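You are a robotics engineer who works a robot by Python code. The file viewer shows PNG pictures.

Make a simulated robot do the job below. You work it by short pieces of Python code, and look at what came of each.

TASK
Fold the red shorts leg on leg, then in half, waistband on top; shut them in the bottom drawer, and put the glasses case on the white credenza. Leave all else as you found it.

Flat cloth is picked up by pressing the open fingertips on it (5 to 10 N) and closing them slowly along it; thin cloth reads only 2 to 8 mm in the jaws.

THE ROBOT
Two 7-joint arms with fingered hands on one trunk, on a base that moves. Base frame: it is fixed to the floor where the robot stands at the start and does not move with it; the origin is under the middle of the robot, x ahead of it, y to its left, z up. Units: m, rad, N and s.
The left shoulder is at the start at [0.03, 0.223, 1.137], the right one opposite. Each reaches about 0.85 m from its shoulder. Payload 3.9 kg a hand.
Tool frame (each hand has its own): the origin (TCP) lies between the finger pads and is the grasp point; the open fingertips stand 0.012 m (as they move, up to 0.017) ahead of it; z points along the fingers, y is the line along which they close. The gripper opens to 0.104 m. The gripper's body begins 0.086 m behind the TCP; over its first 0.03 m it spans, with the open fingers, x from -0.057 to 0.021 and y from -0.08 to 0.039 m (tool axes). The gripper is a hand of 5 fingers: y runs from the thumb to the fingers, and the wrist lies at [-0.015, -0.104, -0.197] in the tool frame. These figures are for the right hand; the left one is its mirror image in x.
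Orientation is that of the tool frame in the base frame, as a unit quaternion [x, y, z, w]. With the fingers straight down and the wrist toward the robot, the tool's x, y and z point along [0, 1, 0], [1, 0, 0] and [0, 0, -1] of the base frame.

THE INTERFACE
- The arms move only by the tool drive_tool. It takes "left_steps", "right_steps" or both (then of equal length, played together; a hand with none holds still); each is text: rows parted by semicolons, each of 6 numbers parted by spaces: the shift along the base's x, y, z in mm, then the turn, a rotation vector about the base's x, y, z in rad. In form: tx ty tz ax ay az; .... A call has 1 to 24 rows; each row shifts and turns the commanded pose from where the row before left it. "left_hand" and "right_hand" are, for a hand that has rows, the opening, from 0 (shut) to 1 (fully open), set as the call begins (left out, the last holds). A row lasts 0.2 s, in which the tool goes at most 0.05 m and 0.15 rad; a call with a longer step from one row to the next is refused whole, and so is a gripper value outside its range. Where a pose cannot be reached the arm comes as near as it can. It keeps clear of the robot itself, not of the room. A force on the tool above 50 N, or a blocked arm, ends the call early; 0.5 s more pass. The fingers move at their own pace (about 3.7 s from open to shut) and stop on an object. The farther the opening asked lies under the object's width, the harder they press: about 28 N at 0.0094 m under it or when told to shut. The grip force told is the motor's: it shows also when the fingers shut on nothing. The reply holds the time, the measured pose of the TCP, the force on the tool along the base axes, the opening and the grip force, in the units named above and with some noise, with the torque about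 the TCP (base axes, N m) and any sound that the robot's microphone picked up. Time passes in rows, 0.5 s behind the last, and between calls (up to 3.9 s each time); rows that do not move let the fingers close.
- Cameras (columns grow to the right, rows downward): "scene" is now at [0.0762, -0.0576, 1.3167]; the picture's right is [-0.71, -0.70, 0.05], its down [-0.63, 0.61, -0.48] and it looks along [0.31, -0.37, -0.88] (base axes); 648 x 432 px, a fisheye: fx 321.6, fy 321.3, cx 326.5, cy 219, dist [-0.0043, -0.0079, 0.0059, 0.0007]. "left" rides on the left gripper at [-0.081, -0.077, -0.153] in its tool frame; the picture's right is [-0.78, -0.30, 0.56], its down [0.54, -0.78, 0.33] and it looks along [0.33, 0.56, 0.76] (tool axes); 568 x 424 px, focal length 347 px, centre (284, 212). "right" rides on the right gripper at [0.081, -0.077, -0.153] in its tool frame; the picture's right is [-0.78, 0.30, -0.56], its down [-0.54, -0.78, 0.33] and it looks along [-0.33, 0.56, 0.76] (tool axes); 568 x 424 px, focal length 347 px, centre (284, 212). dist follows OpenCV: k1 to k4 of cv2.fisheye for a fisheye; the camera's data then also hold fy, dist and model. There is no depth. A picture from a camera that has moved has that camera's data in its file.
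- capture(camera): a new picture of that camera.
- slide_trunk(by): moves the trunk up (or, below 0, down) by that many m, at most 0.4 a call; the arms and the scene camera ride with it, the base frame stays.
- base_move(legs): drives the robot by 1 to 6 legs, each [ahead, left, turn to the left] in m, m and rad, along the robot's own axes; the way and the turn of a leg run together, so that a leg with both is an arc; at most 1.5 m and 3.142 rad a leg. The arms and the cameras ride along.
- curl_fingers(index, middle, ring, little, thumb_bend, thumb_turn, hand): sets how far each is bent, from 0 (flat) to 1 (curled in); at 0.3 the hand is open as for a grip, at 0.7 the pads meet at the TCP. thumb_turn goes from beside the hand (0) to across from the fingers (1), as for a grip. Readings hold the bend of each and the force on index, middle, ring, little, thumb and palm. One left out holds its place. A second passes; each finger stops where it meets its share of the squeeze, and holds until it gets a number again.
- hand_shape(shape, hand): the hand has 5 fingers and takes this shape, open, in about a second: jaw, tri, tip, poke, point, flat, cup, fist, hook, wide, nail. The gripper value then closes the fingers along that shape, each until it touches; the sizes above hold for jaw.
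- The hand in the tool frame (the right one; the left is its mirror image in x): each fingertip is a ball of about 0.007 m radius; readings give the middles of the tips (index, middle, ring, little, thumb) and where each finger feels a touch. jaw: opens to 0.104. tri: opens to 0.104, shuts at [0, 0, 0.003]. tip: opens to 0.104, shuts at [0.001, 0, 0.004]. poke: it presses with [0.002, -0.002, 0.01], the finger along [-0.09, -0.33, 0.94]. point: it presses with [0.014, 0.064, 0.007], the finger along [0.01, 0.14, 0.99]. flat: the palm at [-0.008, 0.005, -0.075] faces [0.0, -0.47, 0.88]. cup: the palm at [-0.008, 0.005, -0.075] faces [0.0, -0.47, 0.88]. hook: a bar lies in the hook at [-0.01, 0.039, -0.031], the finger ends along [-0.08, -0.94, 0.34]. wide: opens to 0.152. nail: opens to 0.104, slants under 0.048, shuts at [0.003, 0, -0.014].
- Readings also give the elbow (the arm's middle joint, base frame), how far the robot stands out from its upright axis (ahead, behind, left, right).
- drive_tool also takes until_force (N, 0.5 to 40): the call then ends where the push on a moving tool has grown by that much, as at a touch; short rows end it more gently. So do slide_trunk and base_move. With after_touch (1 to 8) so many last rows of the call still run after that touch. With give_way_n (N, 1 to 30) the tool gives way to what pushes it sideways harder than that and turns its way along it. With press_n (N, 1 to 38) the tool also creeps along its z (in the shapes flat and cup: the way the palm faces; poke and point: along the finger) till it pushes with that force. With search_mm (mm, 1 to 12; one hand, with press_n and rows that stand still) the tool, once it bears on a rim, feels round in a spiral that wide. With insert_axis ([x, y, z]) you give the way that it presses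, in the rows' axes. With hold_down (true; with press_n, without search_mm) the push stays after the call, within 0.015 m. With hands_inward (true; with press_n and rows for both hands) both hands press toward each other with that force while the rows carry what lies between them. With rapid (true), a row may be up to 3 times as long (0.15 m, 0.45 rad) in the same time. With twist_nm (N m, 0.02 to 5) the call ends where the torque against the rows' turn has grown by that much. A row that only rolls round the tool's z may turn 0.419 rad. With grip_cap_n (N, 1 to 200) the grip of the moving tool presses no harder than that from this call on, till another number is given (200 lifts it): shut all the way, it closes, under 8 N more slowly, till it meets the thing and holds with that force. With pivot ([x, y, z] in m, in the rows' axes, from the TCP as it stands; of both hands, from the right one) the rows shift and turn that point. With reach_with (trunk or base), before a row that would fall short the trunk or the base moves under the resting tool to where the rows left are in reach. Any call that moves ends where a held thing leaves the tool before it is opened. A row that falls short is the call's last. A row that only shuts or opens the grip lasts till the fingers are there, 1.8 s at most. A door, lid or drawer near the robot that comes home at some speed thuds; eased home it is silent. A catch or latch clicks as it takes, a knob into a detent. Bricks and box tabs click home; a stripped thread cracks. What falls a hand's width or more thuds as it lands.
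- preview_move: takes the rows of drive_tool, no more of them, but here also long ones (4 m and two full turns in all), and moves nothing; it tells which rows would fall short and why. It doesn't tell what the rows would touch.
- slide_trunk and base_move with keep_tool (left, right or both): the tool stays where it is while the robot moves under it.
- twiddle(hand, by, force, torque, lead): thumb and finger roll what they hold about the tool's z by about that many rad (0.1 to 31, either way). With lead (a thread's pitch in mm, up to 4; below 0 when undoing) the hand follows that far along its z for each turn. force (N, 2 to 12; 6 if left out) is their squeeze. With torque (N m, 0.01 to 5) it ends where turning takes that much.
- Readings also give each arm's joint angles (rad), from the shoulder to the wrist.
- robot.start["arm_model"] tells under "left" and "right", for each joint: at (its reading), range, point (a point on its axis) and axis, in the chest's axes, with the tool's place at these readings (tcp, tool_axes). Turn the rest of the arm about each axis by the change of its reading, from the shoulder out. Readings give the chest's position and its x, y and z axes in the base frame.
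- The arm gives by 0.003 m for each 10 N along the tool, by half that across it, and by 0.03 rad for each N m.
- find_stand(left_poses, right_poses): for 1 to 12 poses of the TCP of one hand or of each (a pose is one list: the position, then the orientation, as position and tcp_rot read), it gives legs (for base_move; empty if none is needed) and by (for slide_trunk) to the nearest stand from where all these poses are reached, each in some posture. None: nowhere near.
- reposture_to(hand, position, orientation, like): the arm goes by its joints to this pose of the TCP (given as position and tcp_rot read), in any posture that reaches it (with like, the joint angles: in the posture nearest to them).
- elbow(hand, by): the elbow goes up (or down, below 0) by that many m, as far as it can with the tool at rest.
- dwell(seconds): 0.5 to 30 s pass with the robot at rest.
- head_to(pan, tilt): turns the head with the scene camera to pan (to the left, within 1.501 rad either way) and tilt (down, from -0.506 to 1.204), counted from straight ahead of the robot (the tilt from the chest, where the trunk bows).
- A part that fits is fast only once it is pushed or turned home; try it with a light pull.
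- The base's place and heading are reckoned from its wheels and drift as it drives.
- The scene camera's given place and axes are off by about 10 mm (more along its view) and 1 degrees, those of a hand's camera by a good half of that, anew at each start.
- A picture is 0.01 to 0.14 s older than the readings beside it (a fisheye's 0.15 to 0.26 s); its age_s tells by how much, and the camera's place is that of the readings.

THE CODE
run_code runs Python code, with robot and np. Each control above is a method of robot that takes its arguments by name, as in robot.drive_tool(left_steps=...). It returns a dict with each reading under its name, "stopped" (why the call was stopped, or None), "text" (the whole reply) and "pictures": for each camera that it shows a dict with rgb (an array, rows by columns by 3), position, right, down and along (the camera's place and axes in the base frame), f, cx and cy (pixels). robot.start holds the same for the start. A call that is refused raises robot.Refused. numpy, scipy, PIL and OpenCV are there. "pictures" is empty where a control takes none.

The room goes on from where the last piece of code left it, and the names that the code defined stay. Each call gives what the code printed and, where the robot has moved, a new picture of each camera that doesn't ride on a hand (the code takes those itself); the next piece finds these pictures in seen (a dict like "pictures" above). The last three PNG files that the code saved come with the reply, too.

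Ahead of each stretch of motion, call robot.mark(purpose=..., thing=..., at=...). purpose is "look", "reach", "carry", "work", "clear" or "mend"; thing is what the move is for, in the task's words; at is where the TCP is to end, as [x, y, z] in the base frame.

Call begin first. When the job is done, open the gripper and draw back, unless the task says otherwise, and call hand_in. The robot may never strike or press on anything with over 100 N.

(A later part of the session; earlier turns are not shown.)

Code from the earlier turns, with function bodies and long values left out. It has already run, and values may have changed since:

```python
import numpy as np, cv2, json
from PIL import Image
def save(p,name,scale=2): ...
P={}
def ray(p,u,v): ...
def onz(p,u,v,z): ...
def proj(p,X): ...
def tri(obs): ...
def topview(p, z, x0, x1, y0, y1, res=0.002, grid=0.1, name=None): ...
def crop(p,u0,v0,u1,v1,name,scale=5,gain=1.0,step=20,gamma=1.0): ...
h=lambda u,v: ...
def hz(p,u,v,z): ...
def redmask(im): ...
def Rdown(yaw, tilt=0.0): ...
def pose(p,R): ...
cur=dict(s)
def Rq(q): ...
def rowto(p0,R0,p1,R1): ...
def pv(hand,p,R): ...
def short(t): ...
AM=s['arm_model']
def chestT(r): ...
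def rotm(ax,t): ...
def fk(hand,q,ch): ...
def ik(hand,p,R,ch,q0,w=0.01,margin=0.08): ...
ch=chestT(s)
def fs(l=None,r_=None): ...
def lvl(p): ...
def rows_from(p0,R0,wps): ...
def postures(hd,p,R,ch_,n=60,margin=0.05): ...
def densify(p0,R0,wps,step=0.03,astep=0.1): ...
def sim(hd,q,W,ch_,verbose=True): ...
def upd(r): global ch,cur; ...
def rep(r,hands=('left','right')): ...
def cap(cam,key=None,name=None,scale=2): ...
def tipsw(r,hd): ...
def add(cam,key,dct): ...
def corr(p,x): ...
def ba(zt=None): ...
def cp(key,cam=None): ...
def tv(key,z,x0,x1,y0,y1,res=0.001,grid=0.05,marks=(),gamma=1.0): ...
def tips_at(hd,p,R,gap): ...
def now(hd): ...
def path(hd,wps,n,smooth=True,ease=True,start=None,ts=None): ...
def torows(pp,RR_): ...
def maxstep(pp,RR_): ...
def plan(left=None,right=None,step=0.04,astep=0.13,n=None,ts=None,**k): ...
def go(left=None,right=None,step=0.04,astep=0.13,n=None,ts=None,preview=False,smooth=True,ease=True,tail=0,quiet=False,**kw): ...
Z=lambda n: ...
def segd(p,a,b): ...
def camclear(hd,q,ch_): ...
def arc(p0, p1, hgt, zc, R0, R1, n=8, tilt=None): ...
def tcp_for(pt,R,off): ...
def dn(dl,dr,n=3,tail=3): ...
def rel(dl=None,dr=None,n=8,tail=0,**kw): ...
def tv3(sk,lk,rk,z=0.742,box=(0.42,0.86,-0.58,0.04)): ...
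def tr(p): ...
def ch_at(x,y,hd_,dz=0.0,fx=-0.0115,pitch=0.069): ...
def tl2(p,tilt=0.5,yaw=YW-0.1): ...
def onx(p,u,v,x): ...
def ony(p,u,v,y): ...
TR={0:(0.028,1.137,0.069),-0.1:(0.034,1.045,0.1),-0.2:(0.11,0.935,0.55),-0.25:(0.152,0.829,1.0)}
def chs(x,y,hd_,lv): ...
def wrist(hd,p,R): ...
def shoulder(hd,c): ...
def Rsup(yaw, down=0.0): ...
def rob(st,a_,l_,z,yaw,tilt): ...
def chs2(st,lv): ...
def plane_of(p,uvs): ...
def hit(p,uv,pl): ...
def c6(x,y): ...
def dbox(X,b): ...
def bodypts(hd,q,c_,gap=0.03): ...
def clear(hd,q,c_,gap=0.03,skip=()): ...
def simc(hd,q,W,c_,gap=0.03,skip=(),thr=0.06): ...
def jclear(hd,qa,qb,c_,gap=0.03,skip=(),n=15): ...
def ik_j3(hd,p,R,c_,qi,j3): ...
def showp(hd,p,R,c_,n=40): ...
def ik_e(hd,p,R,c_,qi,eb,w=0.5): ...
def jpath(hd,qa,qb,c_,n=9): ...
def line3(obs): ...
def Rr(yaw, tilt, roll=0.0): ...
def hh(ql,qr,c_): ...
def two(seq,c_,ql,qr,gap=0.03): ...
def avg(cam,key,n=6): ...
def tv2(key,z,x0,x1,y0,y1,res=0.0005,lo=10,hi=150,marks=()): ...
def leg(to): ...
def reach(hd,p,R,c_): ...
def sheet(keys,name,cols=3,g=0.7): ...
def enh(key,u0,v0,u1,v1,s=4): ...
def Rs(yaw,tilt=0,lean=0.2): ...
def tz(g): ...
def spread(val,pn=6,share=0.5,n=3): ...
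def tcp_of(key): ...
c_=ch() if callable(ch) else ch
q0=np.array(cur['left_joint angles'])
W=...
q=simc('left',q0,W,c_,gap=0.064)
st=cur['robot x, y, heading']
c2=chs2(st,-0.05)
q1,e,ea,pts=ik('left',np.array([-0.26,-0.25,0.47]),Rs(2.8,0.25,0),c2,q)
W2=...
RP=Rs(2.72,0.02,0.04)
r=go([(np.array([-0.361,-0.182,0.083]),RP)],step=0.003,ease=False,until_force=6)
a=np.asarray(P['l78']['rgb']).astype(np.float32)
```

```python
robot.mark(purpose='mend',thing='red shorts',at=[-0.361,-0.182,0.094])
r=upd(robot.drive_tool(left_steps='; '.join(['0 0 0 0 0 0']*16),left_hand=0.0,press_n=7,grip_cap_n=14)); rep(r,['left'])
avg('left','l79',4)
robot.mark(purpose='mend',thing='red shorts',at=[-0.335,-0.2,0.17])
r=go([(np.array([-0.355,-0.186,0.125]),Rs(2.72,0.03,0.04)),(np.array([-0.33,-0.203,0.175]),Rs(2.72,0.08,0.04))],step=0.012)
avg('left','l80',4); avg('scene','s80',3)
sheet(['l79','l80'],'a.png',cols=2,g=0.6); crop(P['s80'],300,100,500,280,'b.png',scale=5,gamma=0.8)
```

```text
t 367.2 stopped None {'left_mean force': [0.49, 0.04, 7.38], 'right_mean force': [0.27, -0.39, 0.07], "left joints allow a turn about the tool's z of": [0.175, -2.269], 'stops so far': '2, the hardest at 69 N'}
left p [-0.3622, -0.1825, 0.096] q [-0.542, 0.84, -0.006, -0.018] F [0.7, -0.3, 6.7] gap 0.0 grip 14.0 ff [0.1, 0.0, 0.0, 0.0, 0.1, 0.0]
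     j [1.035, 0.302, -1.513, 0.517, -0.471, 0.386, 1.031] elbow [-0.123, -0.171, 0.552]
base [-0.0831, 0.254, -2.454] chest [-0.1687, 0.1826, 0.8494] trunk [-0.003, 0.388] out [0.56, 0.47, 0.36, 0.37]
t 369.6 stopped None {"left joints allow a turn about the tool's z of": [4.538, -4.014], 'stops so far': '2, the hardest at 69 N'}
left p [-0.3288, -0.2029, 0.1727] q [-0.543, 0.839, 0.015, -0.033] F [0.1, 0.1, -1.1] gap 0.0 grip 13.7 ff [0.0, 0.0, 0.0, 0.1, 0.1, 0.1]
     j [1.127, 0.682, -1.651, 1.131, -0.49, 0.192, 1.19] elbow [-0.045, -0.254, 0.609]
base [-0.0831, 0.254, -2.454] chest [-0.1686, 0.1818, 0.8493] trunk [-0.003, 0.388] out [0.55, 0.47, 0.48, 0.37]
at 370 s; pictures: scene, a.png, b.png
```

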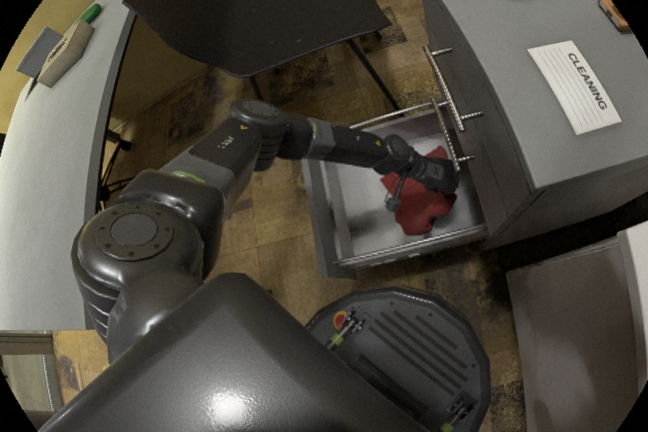

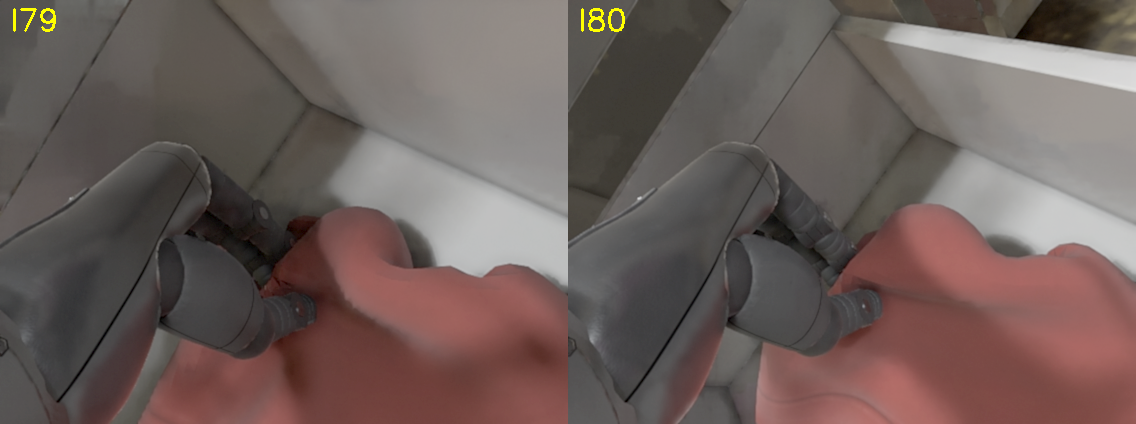

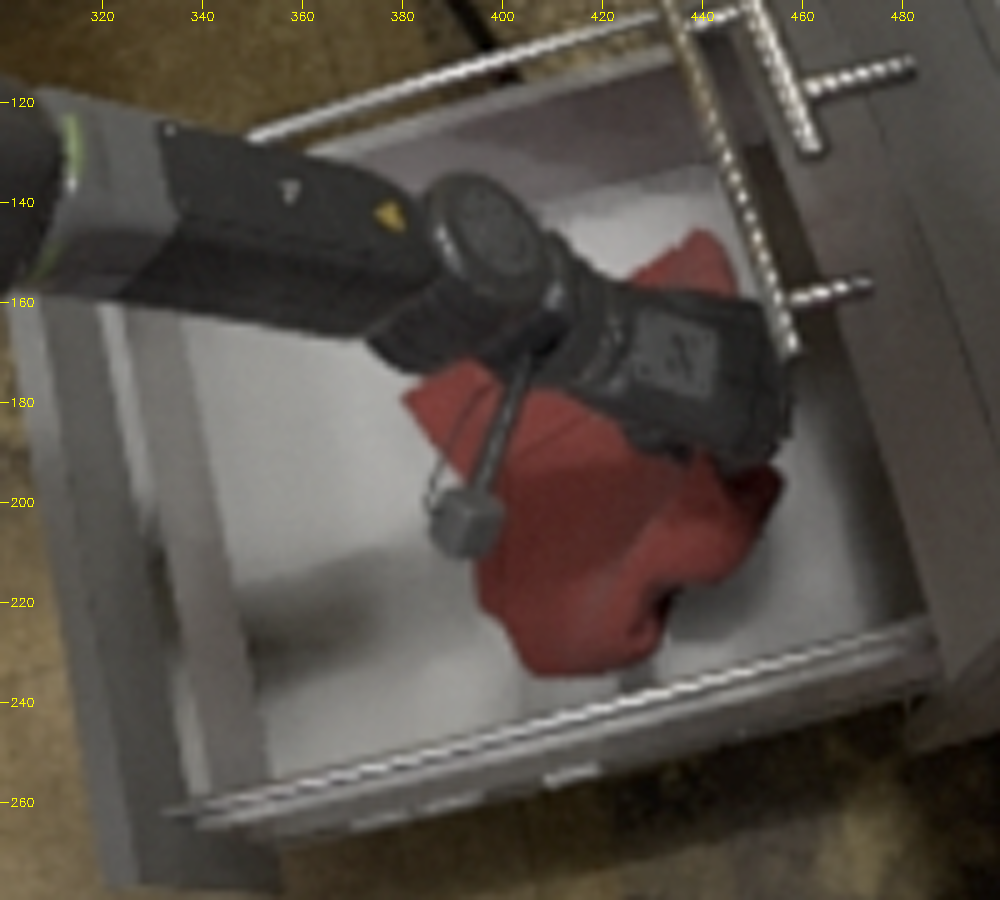

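```python
robot.mark(purpose='mend',thing='red shorts',at=[-0.245,-0.25,0.47])
r=go([(np.array([-0.29,-0.225,0.225]),Rs(2.75,0.18,0.02)),(np.array([-0.245,-0.25,0.275]),Rs(2.8,0.28,0.0))],step=0.018)
avg('left','l81',3); avg('scene','s81',3)
r=upd(robot.slide_trunk(by=0.2)); rep(r)
avg('left','l82',4); avg('scene','s82',4)
sheet(['l81','l82'],'a.png',cols=2,g=0.6); crop(P['s81'],300,100,500,280,'b.png',scale=5,gamma=0.8); save(P['s82'],'c.png',2)
```

```text
t 372.1 stopped None {"left joints allow a turn about the tool's z of": [4.014, -5.76], 'stops so far': '2, the hardest at 69 N'}
left p [-0.245, -0.2496, 0.2754] q [-0.57, 0.809, 0.118, -0.081] F [0.2, 0.2, -2.0] gap 0.0 grip 13.9 ff [0.0, 0.1, 0.1, 0.1, 0.1, 0.1]
     j [0.819, 1.084, -1.213, 1.44, -0.284, 0.44, 0.929] elbow [0.084, -0.263, 0.669]
base [-0.0831, 0.254, -2.454] chest [-0.1682, 0.1815, 0.8493] trunk [-0.003, 0.388] out [0.5, 0.47, 0.57, 0.37]
t 375.4 stopped None {'stops so far': '2, the hardest at 69 N'}
left p [-0.2443, -0.2496, 0.4745] q [-0.569, 0.81, 0.114, -0.081] F [0.4, 0.4, -2.3] gap 0.0 grip 14.2 ff [0.0, 0.1, 0.1, 0.1, 0.0, 0.0]
     j [0.654, 0.721, -1.267, 0.81, -0.396, 0.705, 1.011] elbow [0.052, -0.187, 0.861]
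right p [-0.36, 0.4184, 0.558] q [0.904, -0.424, -0.023, 0.047] F [0.5, -0.2, 0.1] gap 0.0307 grip 0.2 ff [0.0, 0.1, 0.0, 0.0, 0.0, 0.1]
     j [-1.058, 0.295, 0.136, 2.072, 0.168, -0.154, 0.157] elbow [-0.102, 0.654, 0.946]
base [-0.0831, 0.254, -2.454] chest [-0.0828, 0.2522, 1.0863] trunk [-0.203, 0.188] out [0.5, 0.42, 0.5, 0.38]
at 376 s; pictures: scene, a.png, b.png, c.png
```

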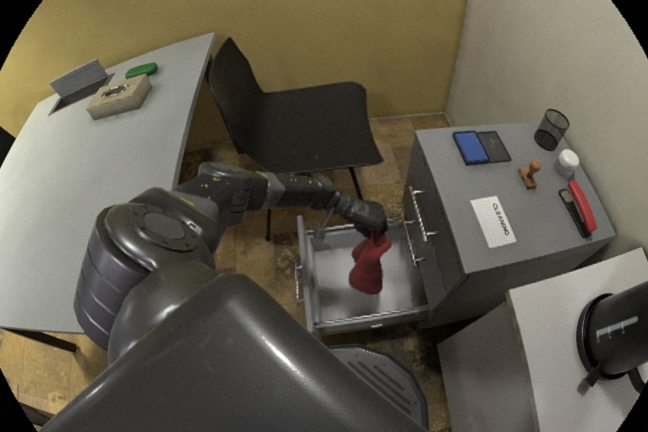

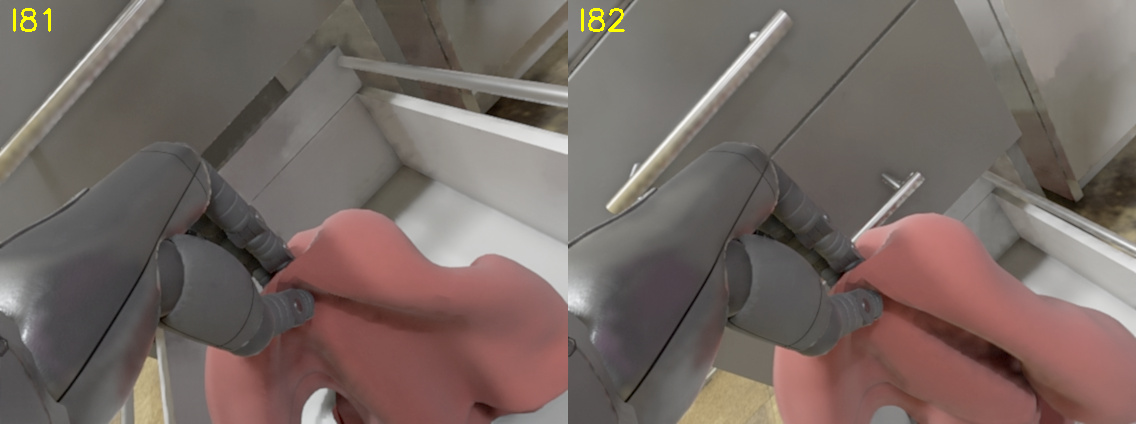

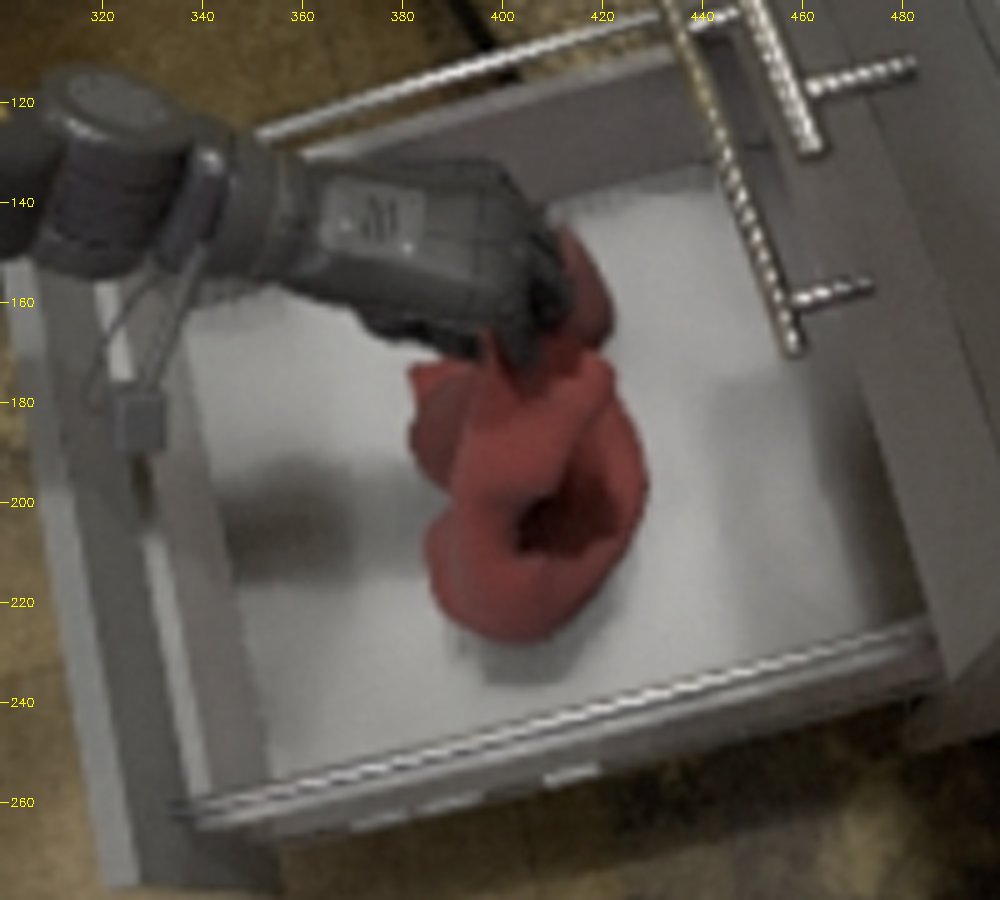

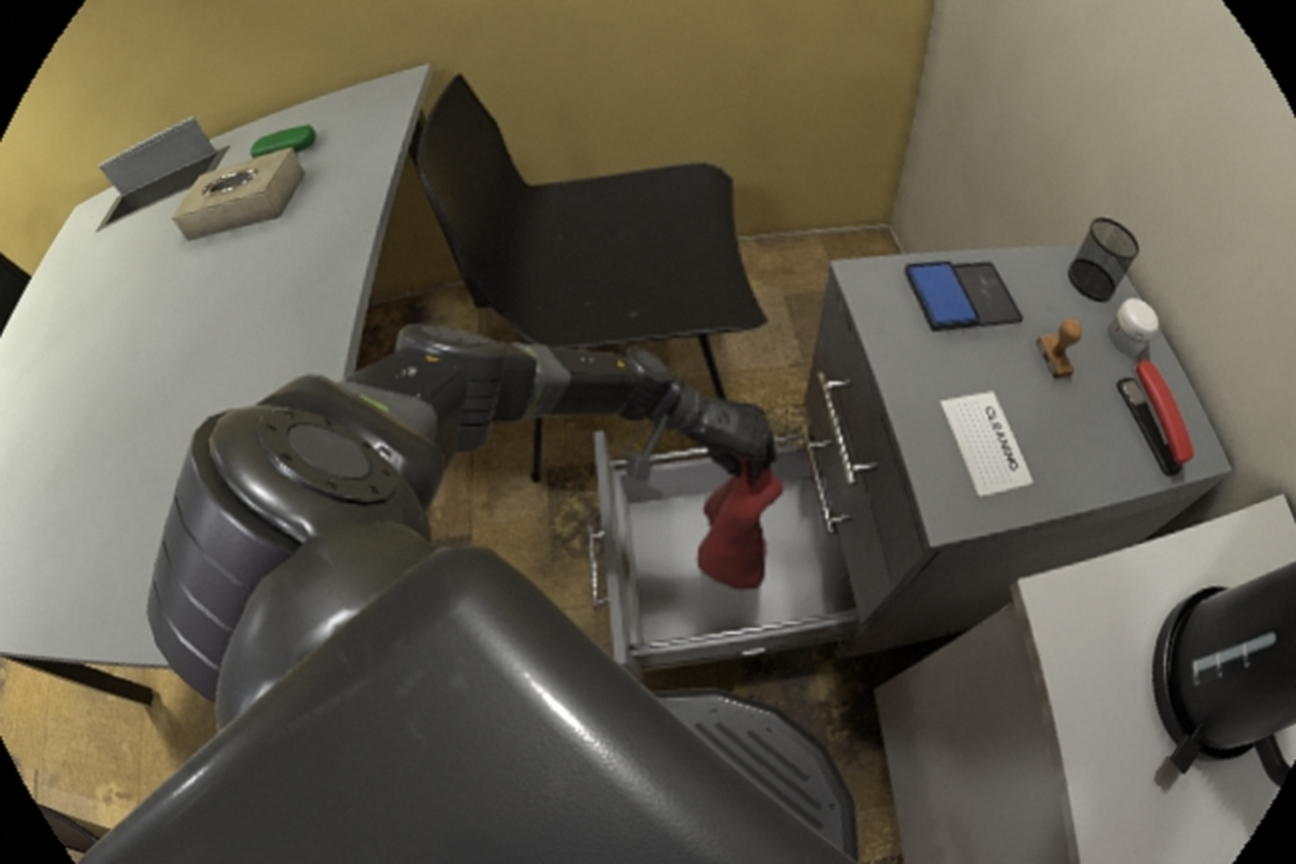

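```python
avg('right','r82',8); avg('scene','s82',10)
crop(P['s82'],320,200,420,310,'a.png',scale=9,gain=1.6,gamma=0.8,step=10)
save(P['r82'],'b.png',2)
a=np.asarray(P['l82']['rgb']).astype(np.float32); Image.fromarray(cv2.resize((255*(a/255)**0.8).astype(np.uint8),None,fx=2,fy=2)).save('c.png')
```

```text
at 377 s; pictures: a.png, b.png, c.png
```

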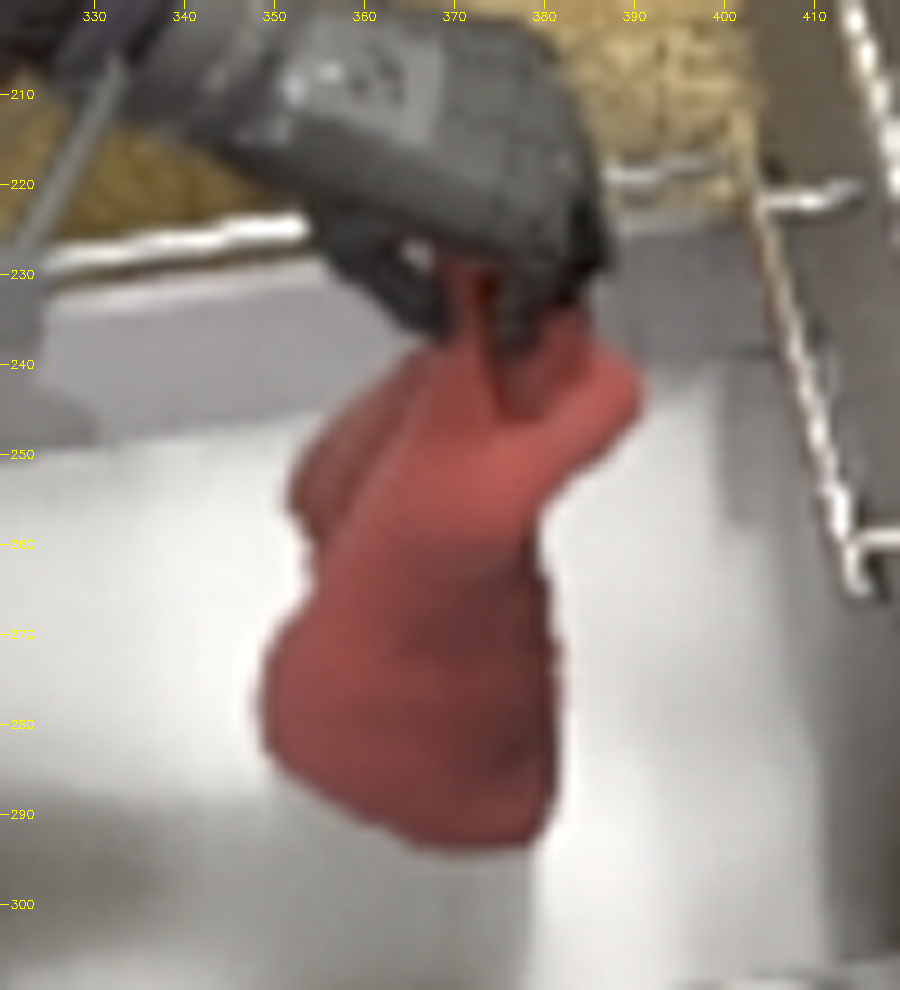

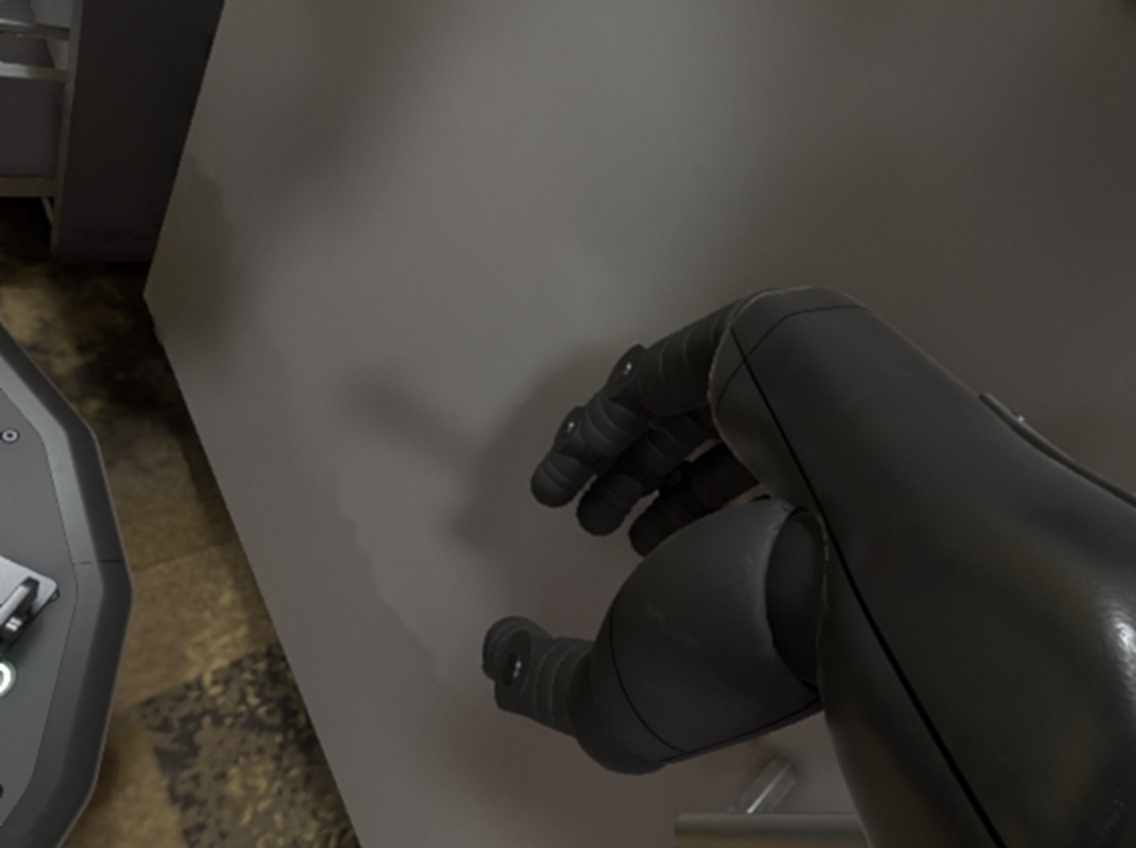

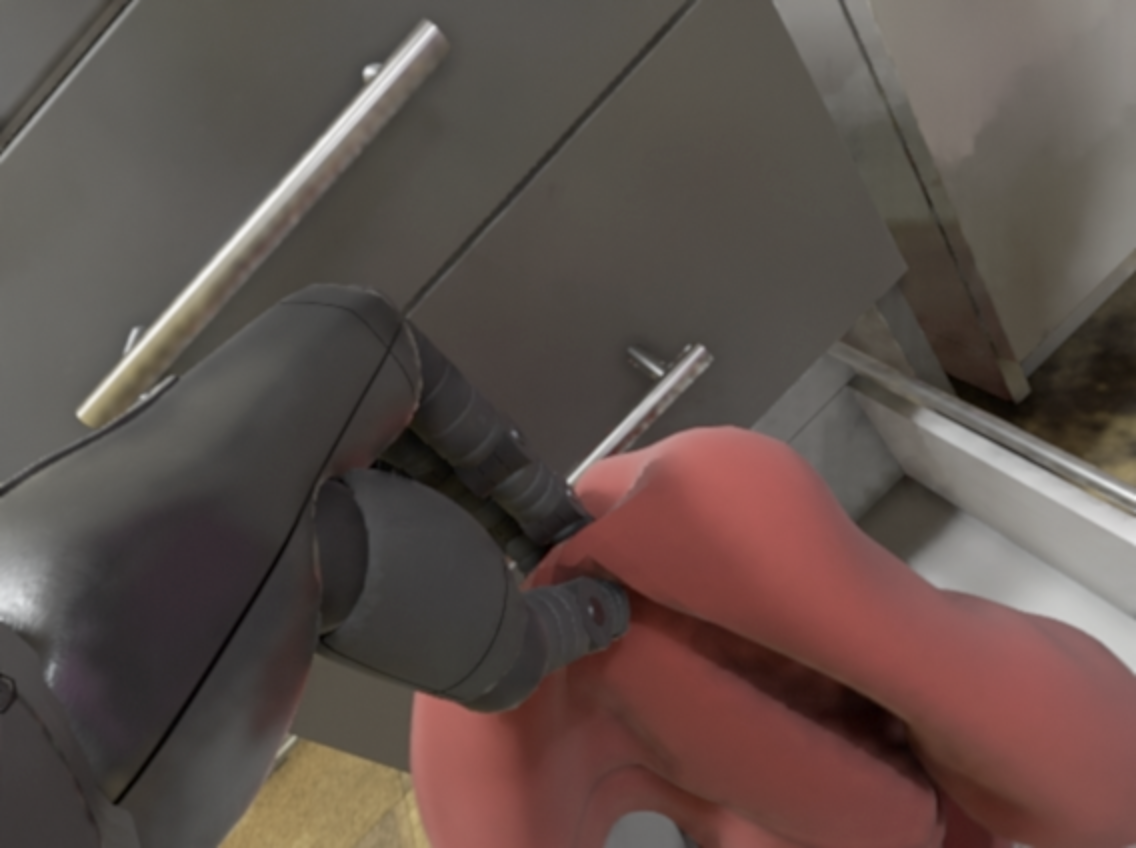

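```python
c_=ch() if callable(ch) else ch
W=[(np.array([-0.20,-0.28,0.58]),Rs(2.55,0.25,0)),(np.array([-0.12,-0.32,0.67]),Rs(2.15,0.15,0))]
simc('left',np.array(cur['left_joint angles']),W,c_,gap=0.02,thr=0.1)
go(W,preview=True,step=0.025)
```

```text
[-0.2  -0.28  0.58] [ 0.85  1.01 -1.39  1.11 -0.56  0.88  1.17] err 0.0 elb [ 0.1  -0.23  0.94] {'h1': (0.07, 'hand')}
    [-0.12 -0.32  0.67] [ 1.07  1.17 -1.44  1.14 -0.79  1.32  1.11] err 0.0 elb [ 0.13 -0.25  1.  ] {}
13 rows: ['every row is in reach']
at 377 s; pictures: scene
```

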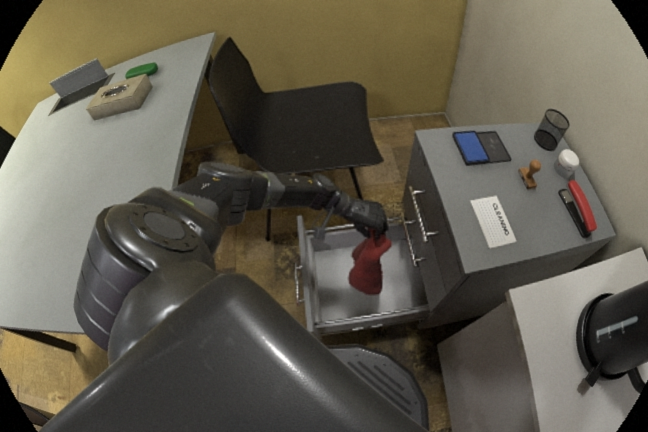

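```python
robot.mark(purpose='mend',thing='red shorts',at=[-0.12,-0.32,0.67])
r=go(W,step=0.025,tail=2)
avg('left','l83',4); avg('scene','s83',10)
u,v=[int(x) for x in np.ravel(proj(cp('s83'),np.array([-0.12,-0.32,0.52])))[:2]]; print(u,v)
crop(P['s83'],u-70,v-75,u+70,v+65,'a.png',scale=8,gain=1.8,gamma=0.8,step=10)
a=np.asarray(P['l83']['rgb']).astype(np.float32); Image.fromarray(cv2.resize((255*(a/255)**0.8).astype(np.uint8),None,fx=2,fy=2)).save('c.png')
```

```text
t 380.8 stopped None {'left_mean force': [0.35, 0.01, -2.34], 'right_mean force': [0.5, -0.34, -0.1], "left joints allow a turn about the tool's z of": [4.538, -1.222], 'stops so far': '2, the hardest at 69 N'}
left p [-0.1206, -0.3196, 0.6711] q [-0.287, 0.955, 0.074, -0.022] F [0.2, 0.0, -2.3] gap 0.0 grip 14.8 ff [0.1, 0.0, 0.1, 0.0, 0.0, 0.0]
     j [1.066, 1.168, -1.431, 1.136, -0.785, 1.325, 1.105] elbow [0.122, -0.248, 0.998]
base [-0.0831, 0.254, -2.454] chest [-0.082, 0.2519, 1.0864] trunk [-0.203, 0.188] out [0.48, 0.42, 0.61, 0.38]
328 213
at 381 s; pictures: scene, a.png, c.png
```

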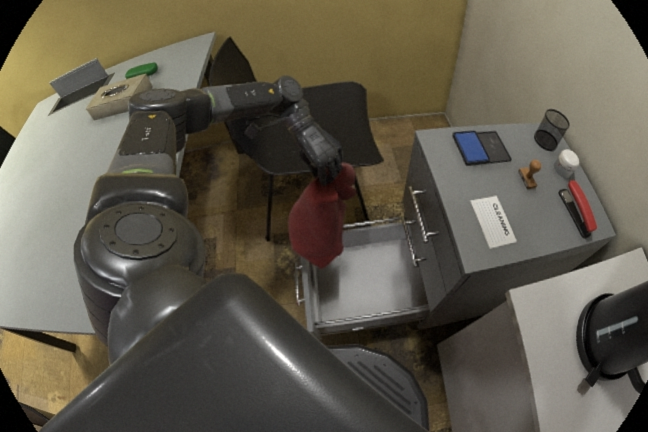

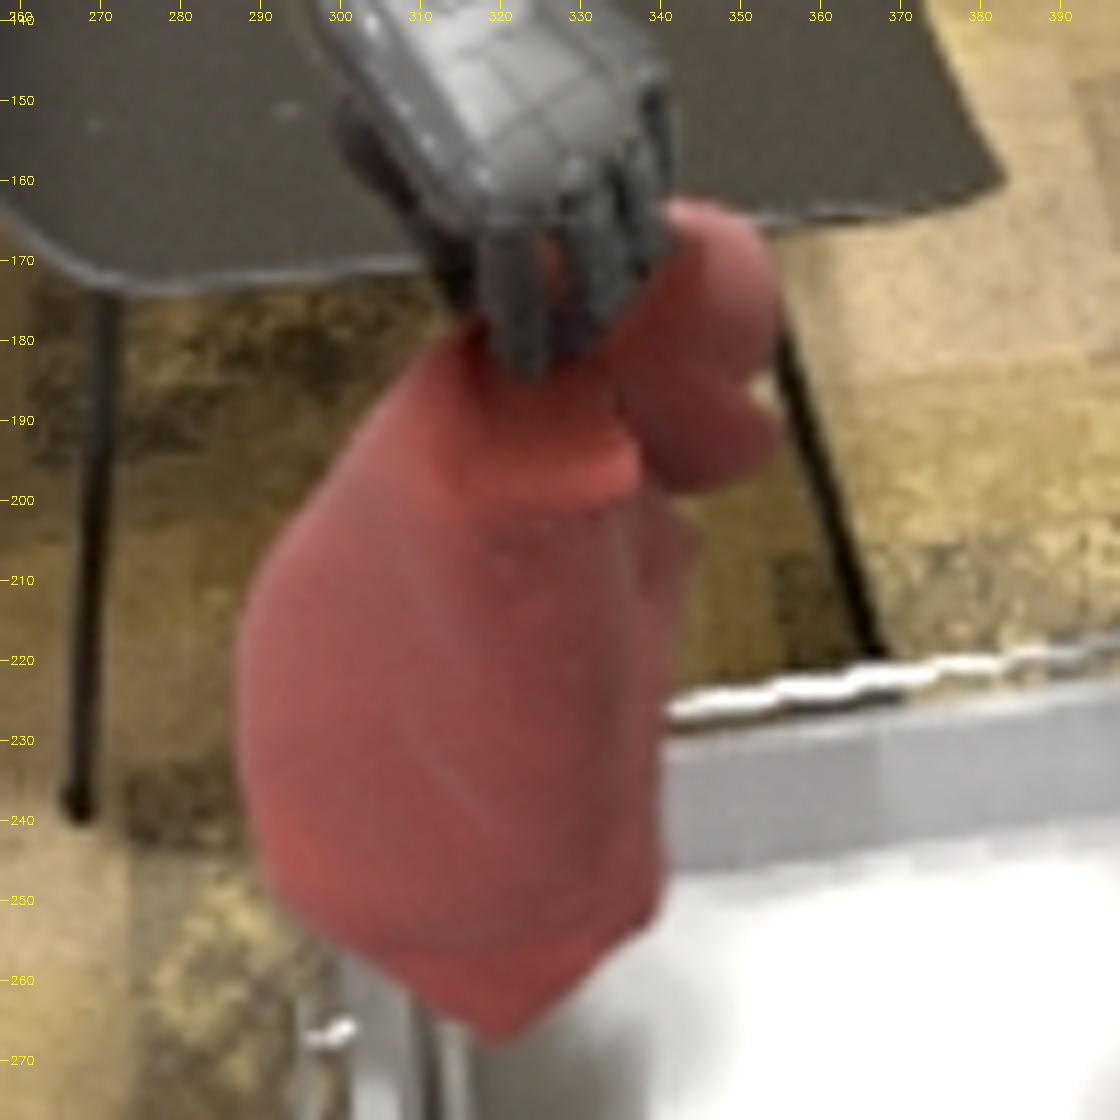

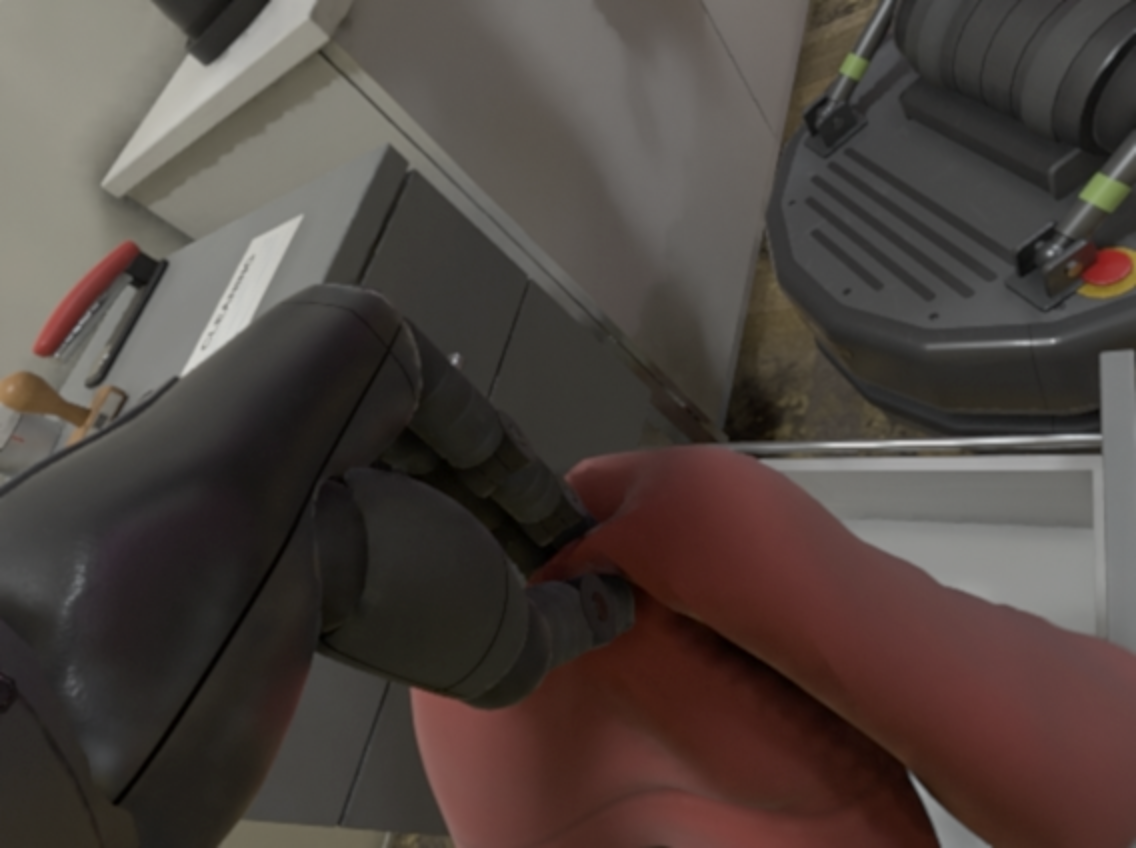

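```python
ps=[np.asarray(cap('scene')['rgb']).astype(np.float32) for i in range(40)]
A=np.mean(ps,0)
sub=A[150:280,275:365]; g=sub[...,0]; m=sub[...,0]>1.35*sub[...,1]
def show(g,m,s=9,k=2.5,sg=5):
    lo,hi=np.percentile(g[m],[1,99.5]); g2=np.clip((g-lo)/(hi-lo),0,1); w=m.astype(np.float32)
    bl=cv2.GaussianBlur(g2*w,(0,0),sg)/np.maximum(cv2.GaussianBlur(w,(0,0),sg),1e-3)
    g3=np.where(m,np.clip(0.5+k*(g2-bl)+0.5*(g2-0.5),0,1),0)
    return cv2.resize((g3*255).astype(np.uint8),None,fx=s,fy=s,interpolation=cv2.INTER_CUBIC)
Image.fromarray(np.hstack([show(g,m,8),show(sub.sum(2),m,8,1.0)])).save('a.png')
print(cp('s83')['position'])
for z in [0.67,0.6,0.5,0.4,0.33]: print(z,np.round(proj(cp('s83'),np.array([-0.12,-0.32,z])),0),np.round(proj(cp('s83'),np.array([-0.12,-0.22,z])),0),np.round(proj(cp('s83'),np.array([-0.02,-0.32,z])),0))
```

```text
[-0.1251  0.1422  1.2802]
0.67 [[323. 181.]] [[328. 217.]] [[282. 188.]]
0.6 [[326. 198.]] [[331. 232.]] [[287. 204.]]
0.5 [[329. 217.]] [[334. 249.]] [[294. 223.]]
0.4 [[332. 234.]] [[336. 263.]] [[300. 238.]]
0.33 [[333. 243.]] [[337. 271.]] [[303. 248.]]
at 386 s; pictures: a.png
```

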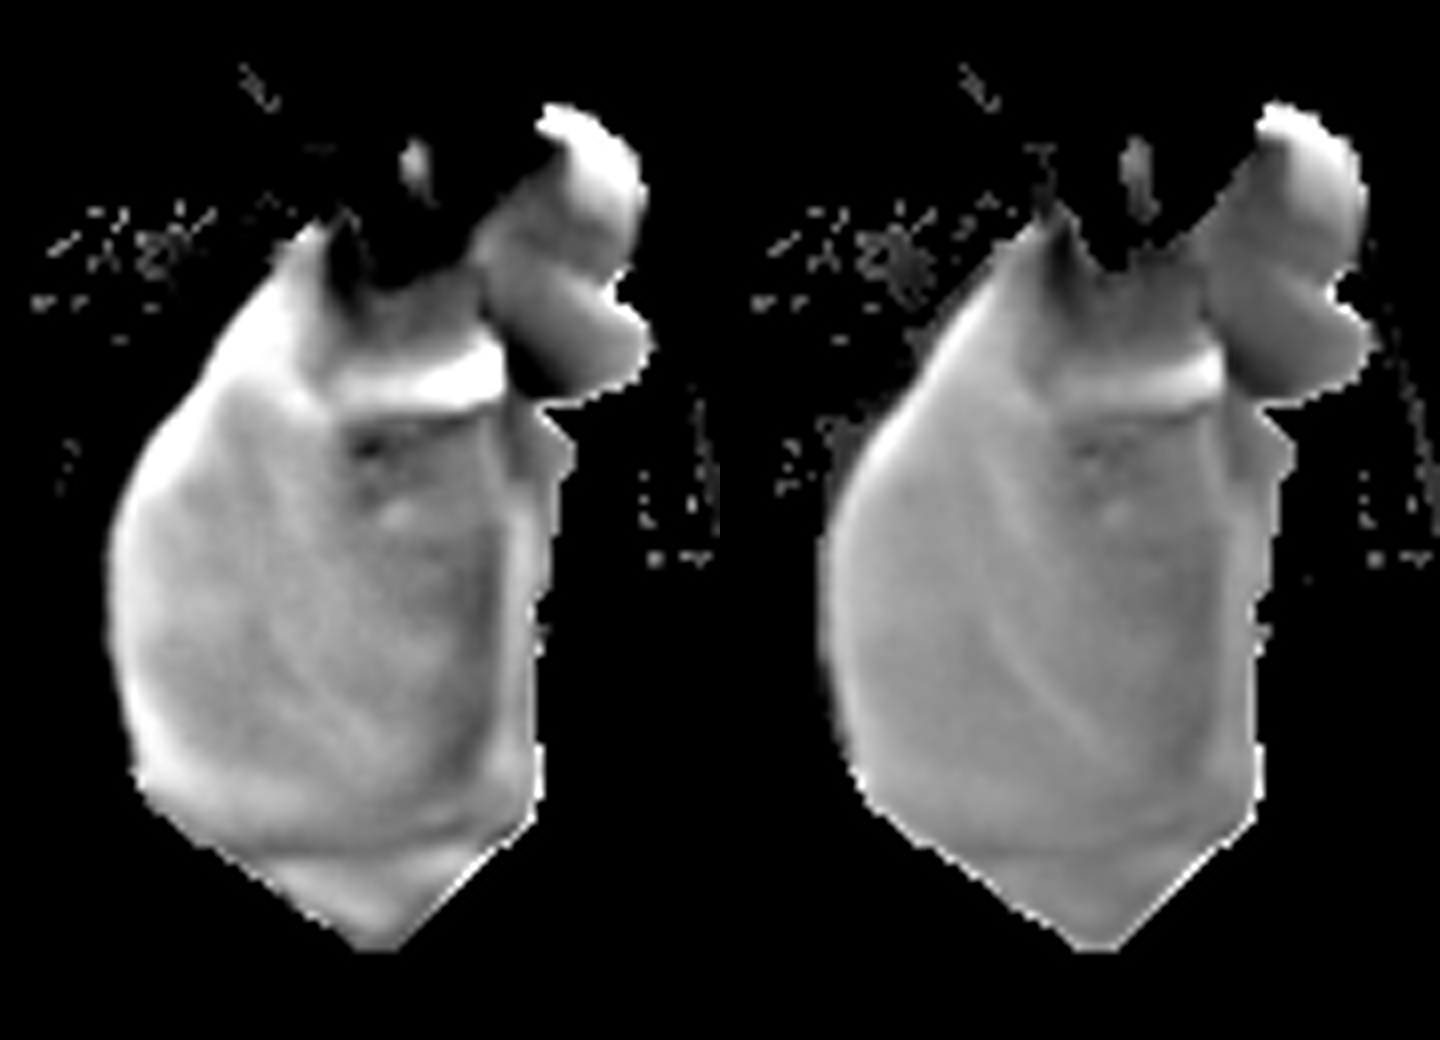

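```python
print(np.round(AM['left']['range'],2).tolist())
q0=np.array(cur['left_joint angles'])
W=[(np.array([-0.08,-0.31,0.68]),Rs(1.5,0.0,0)),(np.array([-0.04,-0.30,0.68]),Rs(0.75,-0.15,0)),(np.array([-0.04,-0.30,0.52]),Rs(0.75,-0.15,0)),(np.array([-0.11,-0.28,0.47]),Rs(1.6,-0.1,0)),(np.array([-0.19,-0.26,0.43]),Rs(2.6,0.1,0))]
simc('left',q0,W,c_,gap=0.02,thr=0.1)
print([round(reach('left',p,R,c_),3) for p,R in W])
go(W[:2],preview=True,step=0.025)
```

```text
[[-1.15, 2.97], [-0.4, 2.57], [-2.57, 2.57], [0.03, 2.51], [-2.86, 2.86], [-2.01, 2.01], [-3.0, 3.0]]
    [-0.08 -0.31  0.68] [ 1.18  1.17 -1.51  1.3  -1.15  1.54  0.83] err 0.0 elb [ 0.12 -0.25  1.01] {}
    [-0.04 -0.3   0.68] [ 1.21  1.28 -1.58  1.65 -1.54  1.56  0.43] err 0.0 elb [ 0.15 -0.25  1.03] {}
    [-0.04 -0.3   0.52] [ 0.97  0.98 -1.65  1.2  -1.57  1.26  0.27] err 0.0 elb [ 0.08 -0.24  0.95] {}
    [-0.11 -0.28  0.47] [ 0.85  0.74 -1.47  0.75 -1.19  1.18  0.65] err 0.0 elb [ 0.03 -0.21  0.89] {}
    [-0.19 -0.26  0.43] [ 0.66  0.6  -1.16  0.52 -0.77  0.9   1.01] err 0.0 elb [ 0.02 -0.17  0.84] {}
[np.float64(0.526), np.float64(0.456), np.float64(0.543), np.float64(0.601), np.float64(0.619)]
15 rows: ['every row is in reach']
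at 387 s; pictures: scene
```

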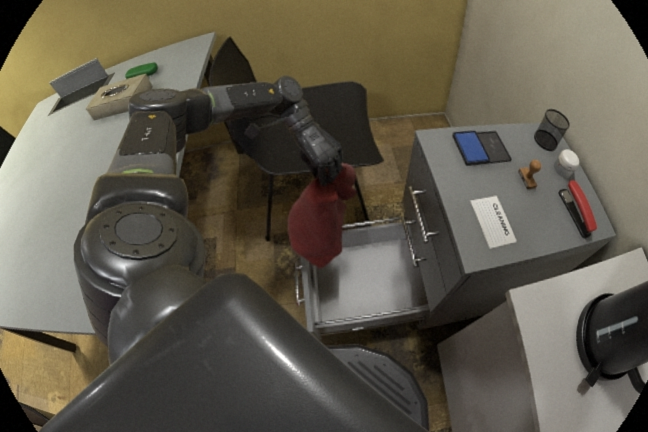

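```python
W=[(np.array([-0.085,-0.32,0.68]),Rs(1.5,0.03,0)),(np.array([-0.05,-0.32,0.68]),Rs(0.8,-0.08,0))]
robot.mark(purpose='mend',thing='red shorts',at=[-0.05,-0.32,0.68])
r=go(W,step=0.025,astep=0.11,tail=3)
avg('left','l84',4); avg('scene','s84',16)
u,v=[int(x) for x in np.ravel(proj(cp('s84'),np.array([-0.05,-0.32,0.52])))[:2]]; print(u,v)
crop(P['s84'],u-70,v-75,u+70,v+65,'a.png',scale=8,gain=1.8,gamma=0.8,step=10)
a=np.asarray(P['l84']['rgb']).astype(np.float32); Image.fromarray(cv2.resize((255*(a/255)**0.8).astype(np.uint8),None,fx=2,fy=2)).save('c.png')
```

```text
t 391.0 stopped None {'left_mean force': [0.12, -0.01, -2.47], 'right_mean force': [0.43, -0.4, -0.13], "left joints allow a turn about the tool's z of": [2.269, -2.618], 'stops so far': '2, the hardest at 69 N'}
left p [-0.0502, -0.3209, 0.6796] q [0.374, 0.927, -0.038, -0.016] F [0.0, 0.1, -2.4] gap 0.0 grip 13.7 ff [0.0, 0.0, 0.1, 0.1, 0.1, 0.0]
     j [1.244, 1.192, -1.59, 1.466, -1.482, 1.641, 0.375] elbow [0.12, -0.254, 1.02]
base [-0.0831, 0.254, -2.454] chest [-0.0821, 0.252, 1.0864] trunk [-0.203, 0.188] out [0.49, 0.42, 0.58, 0.38]
303 217
at 392 s; pictures: scene, a.png, c.png
```

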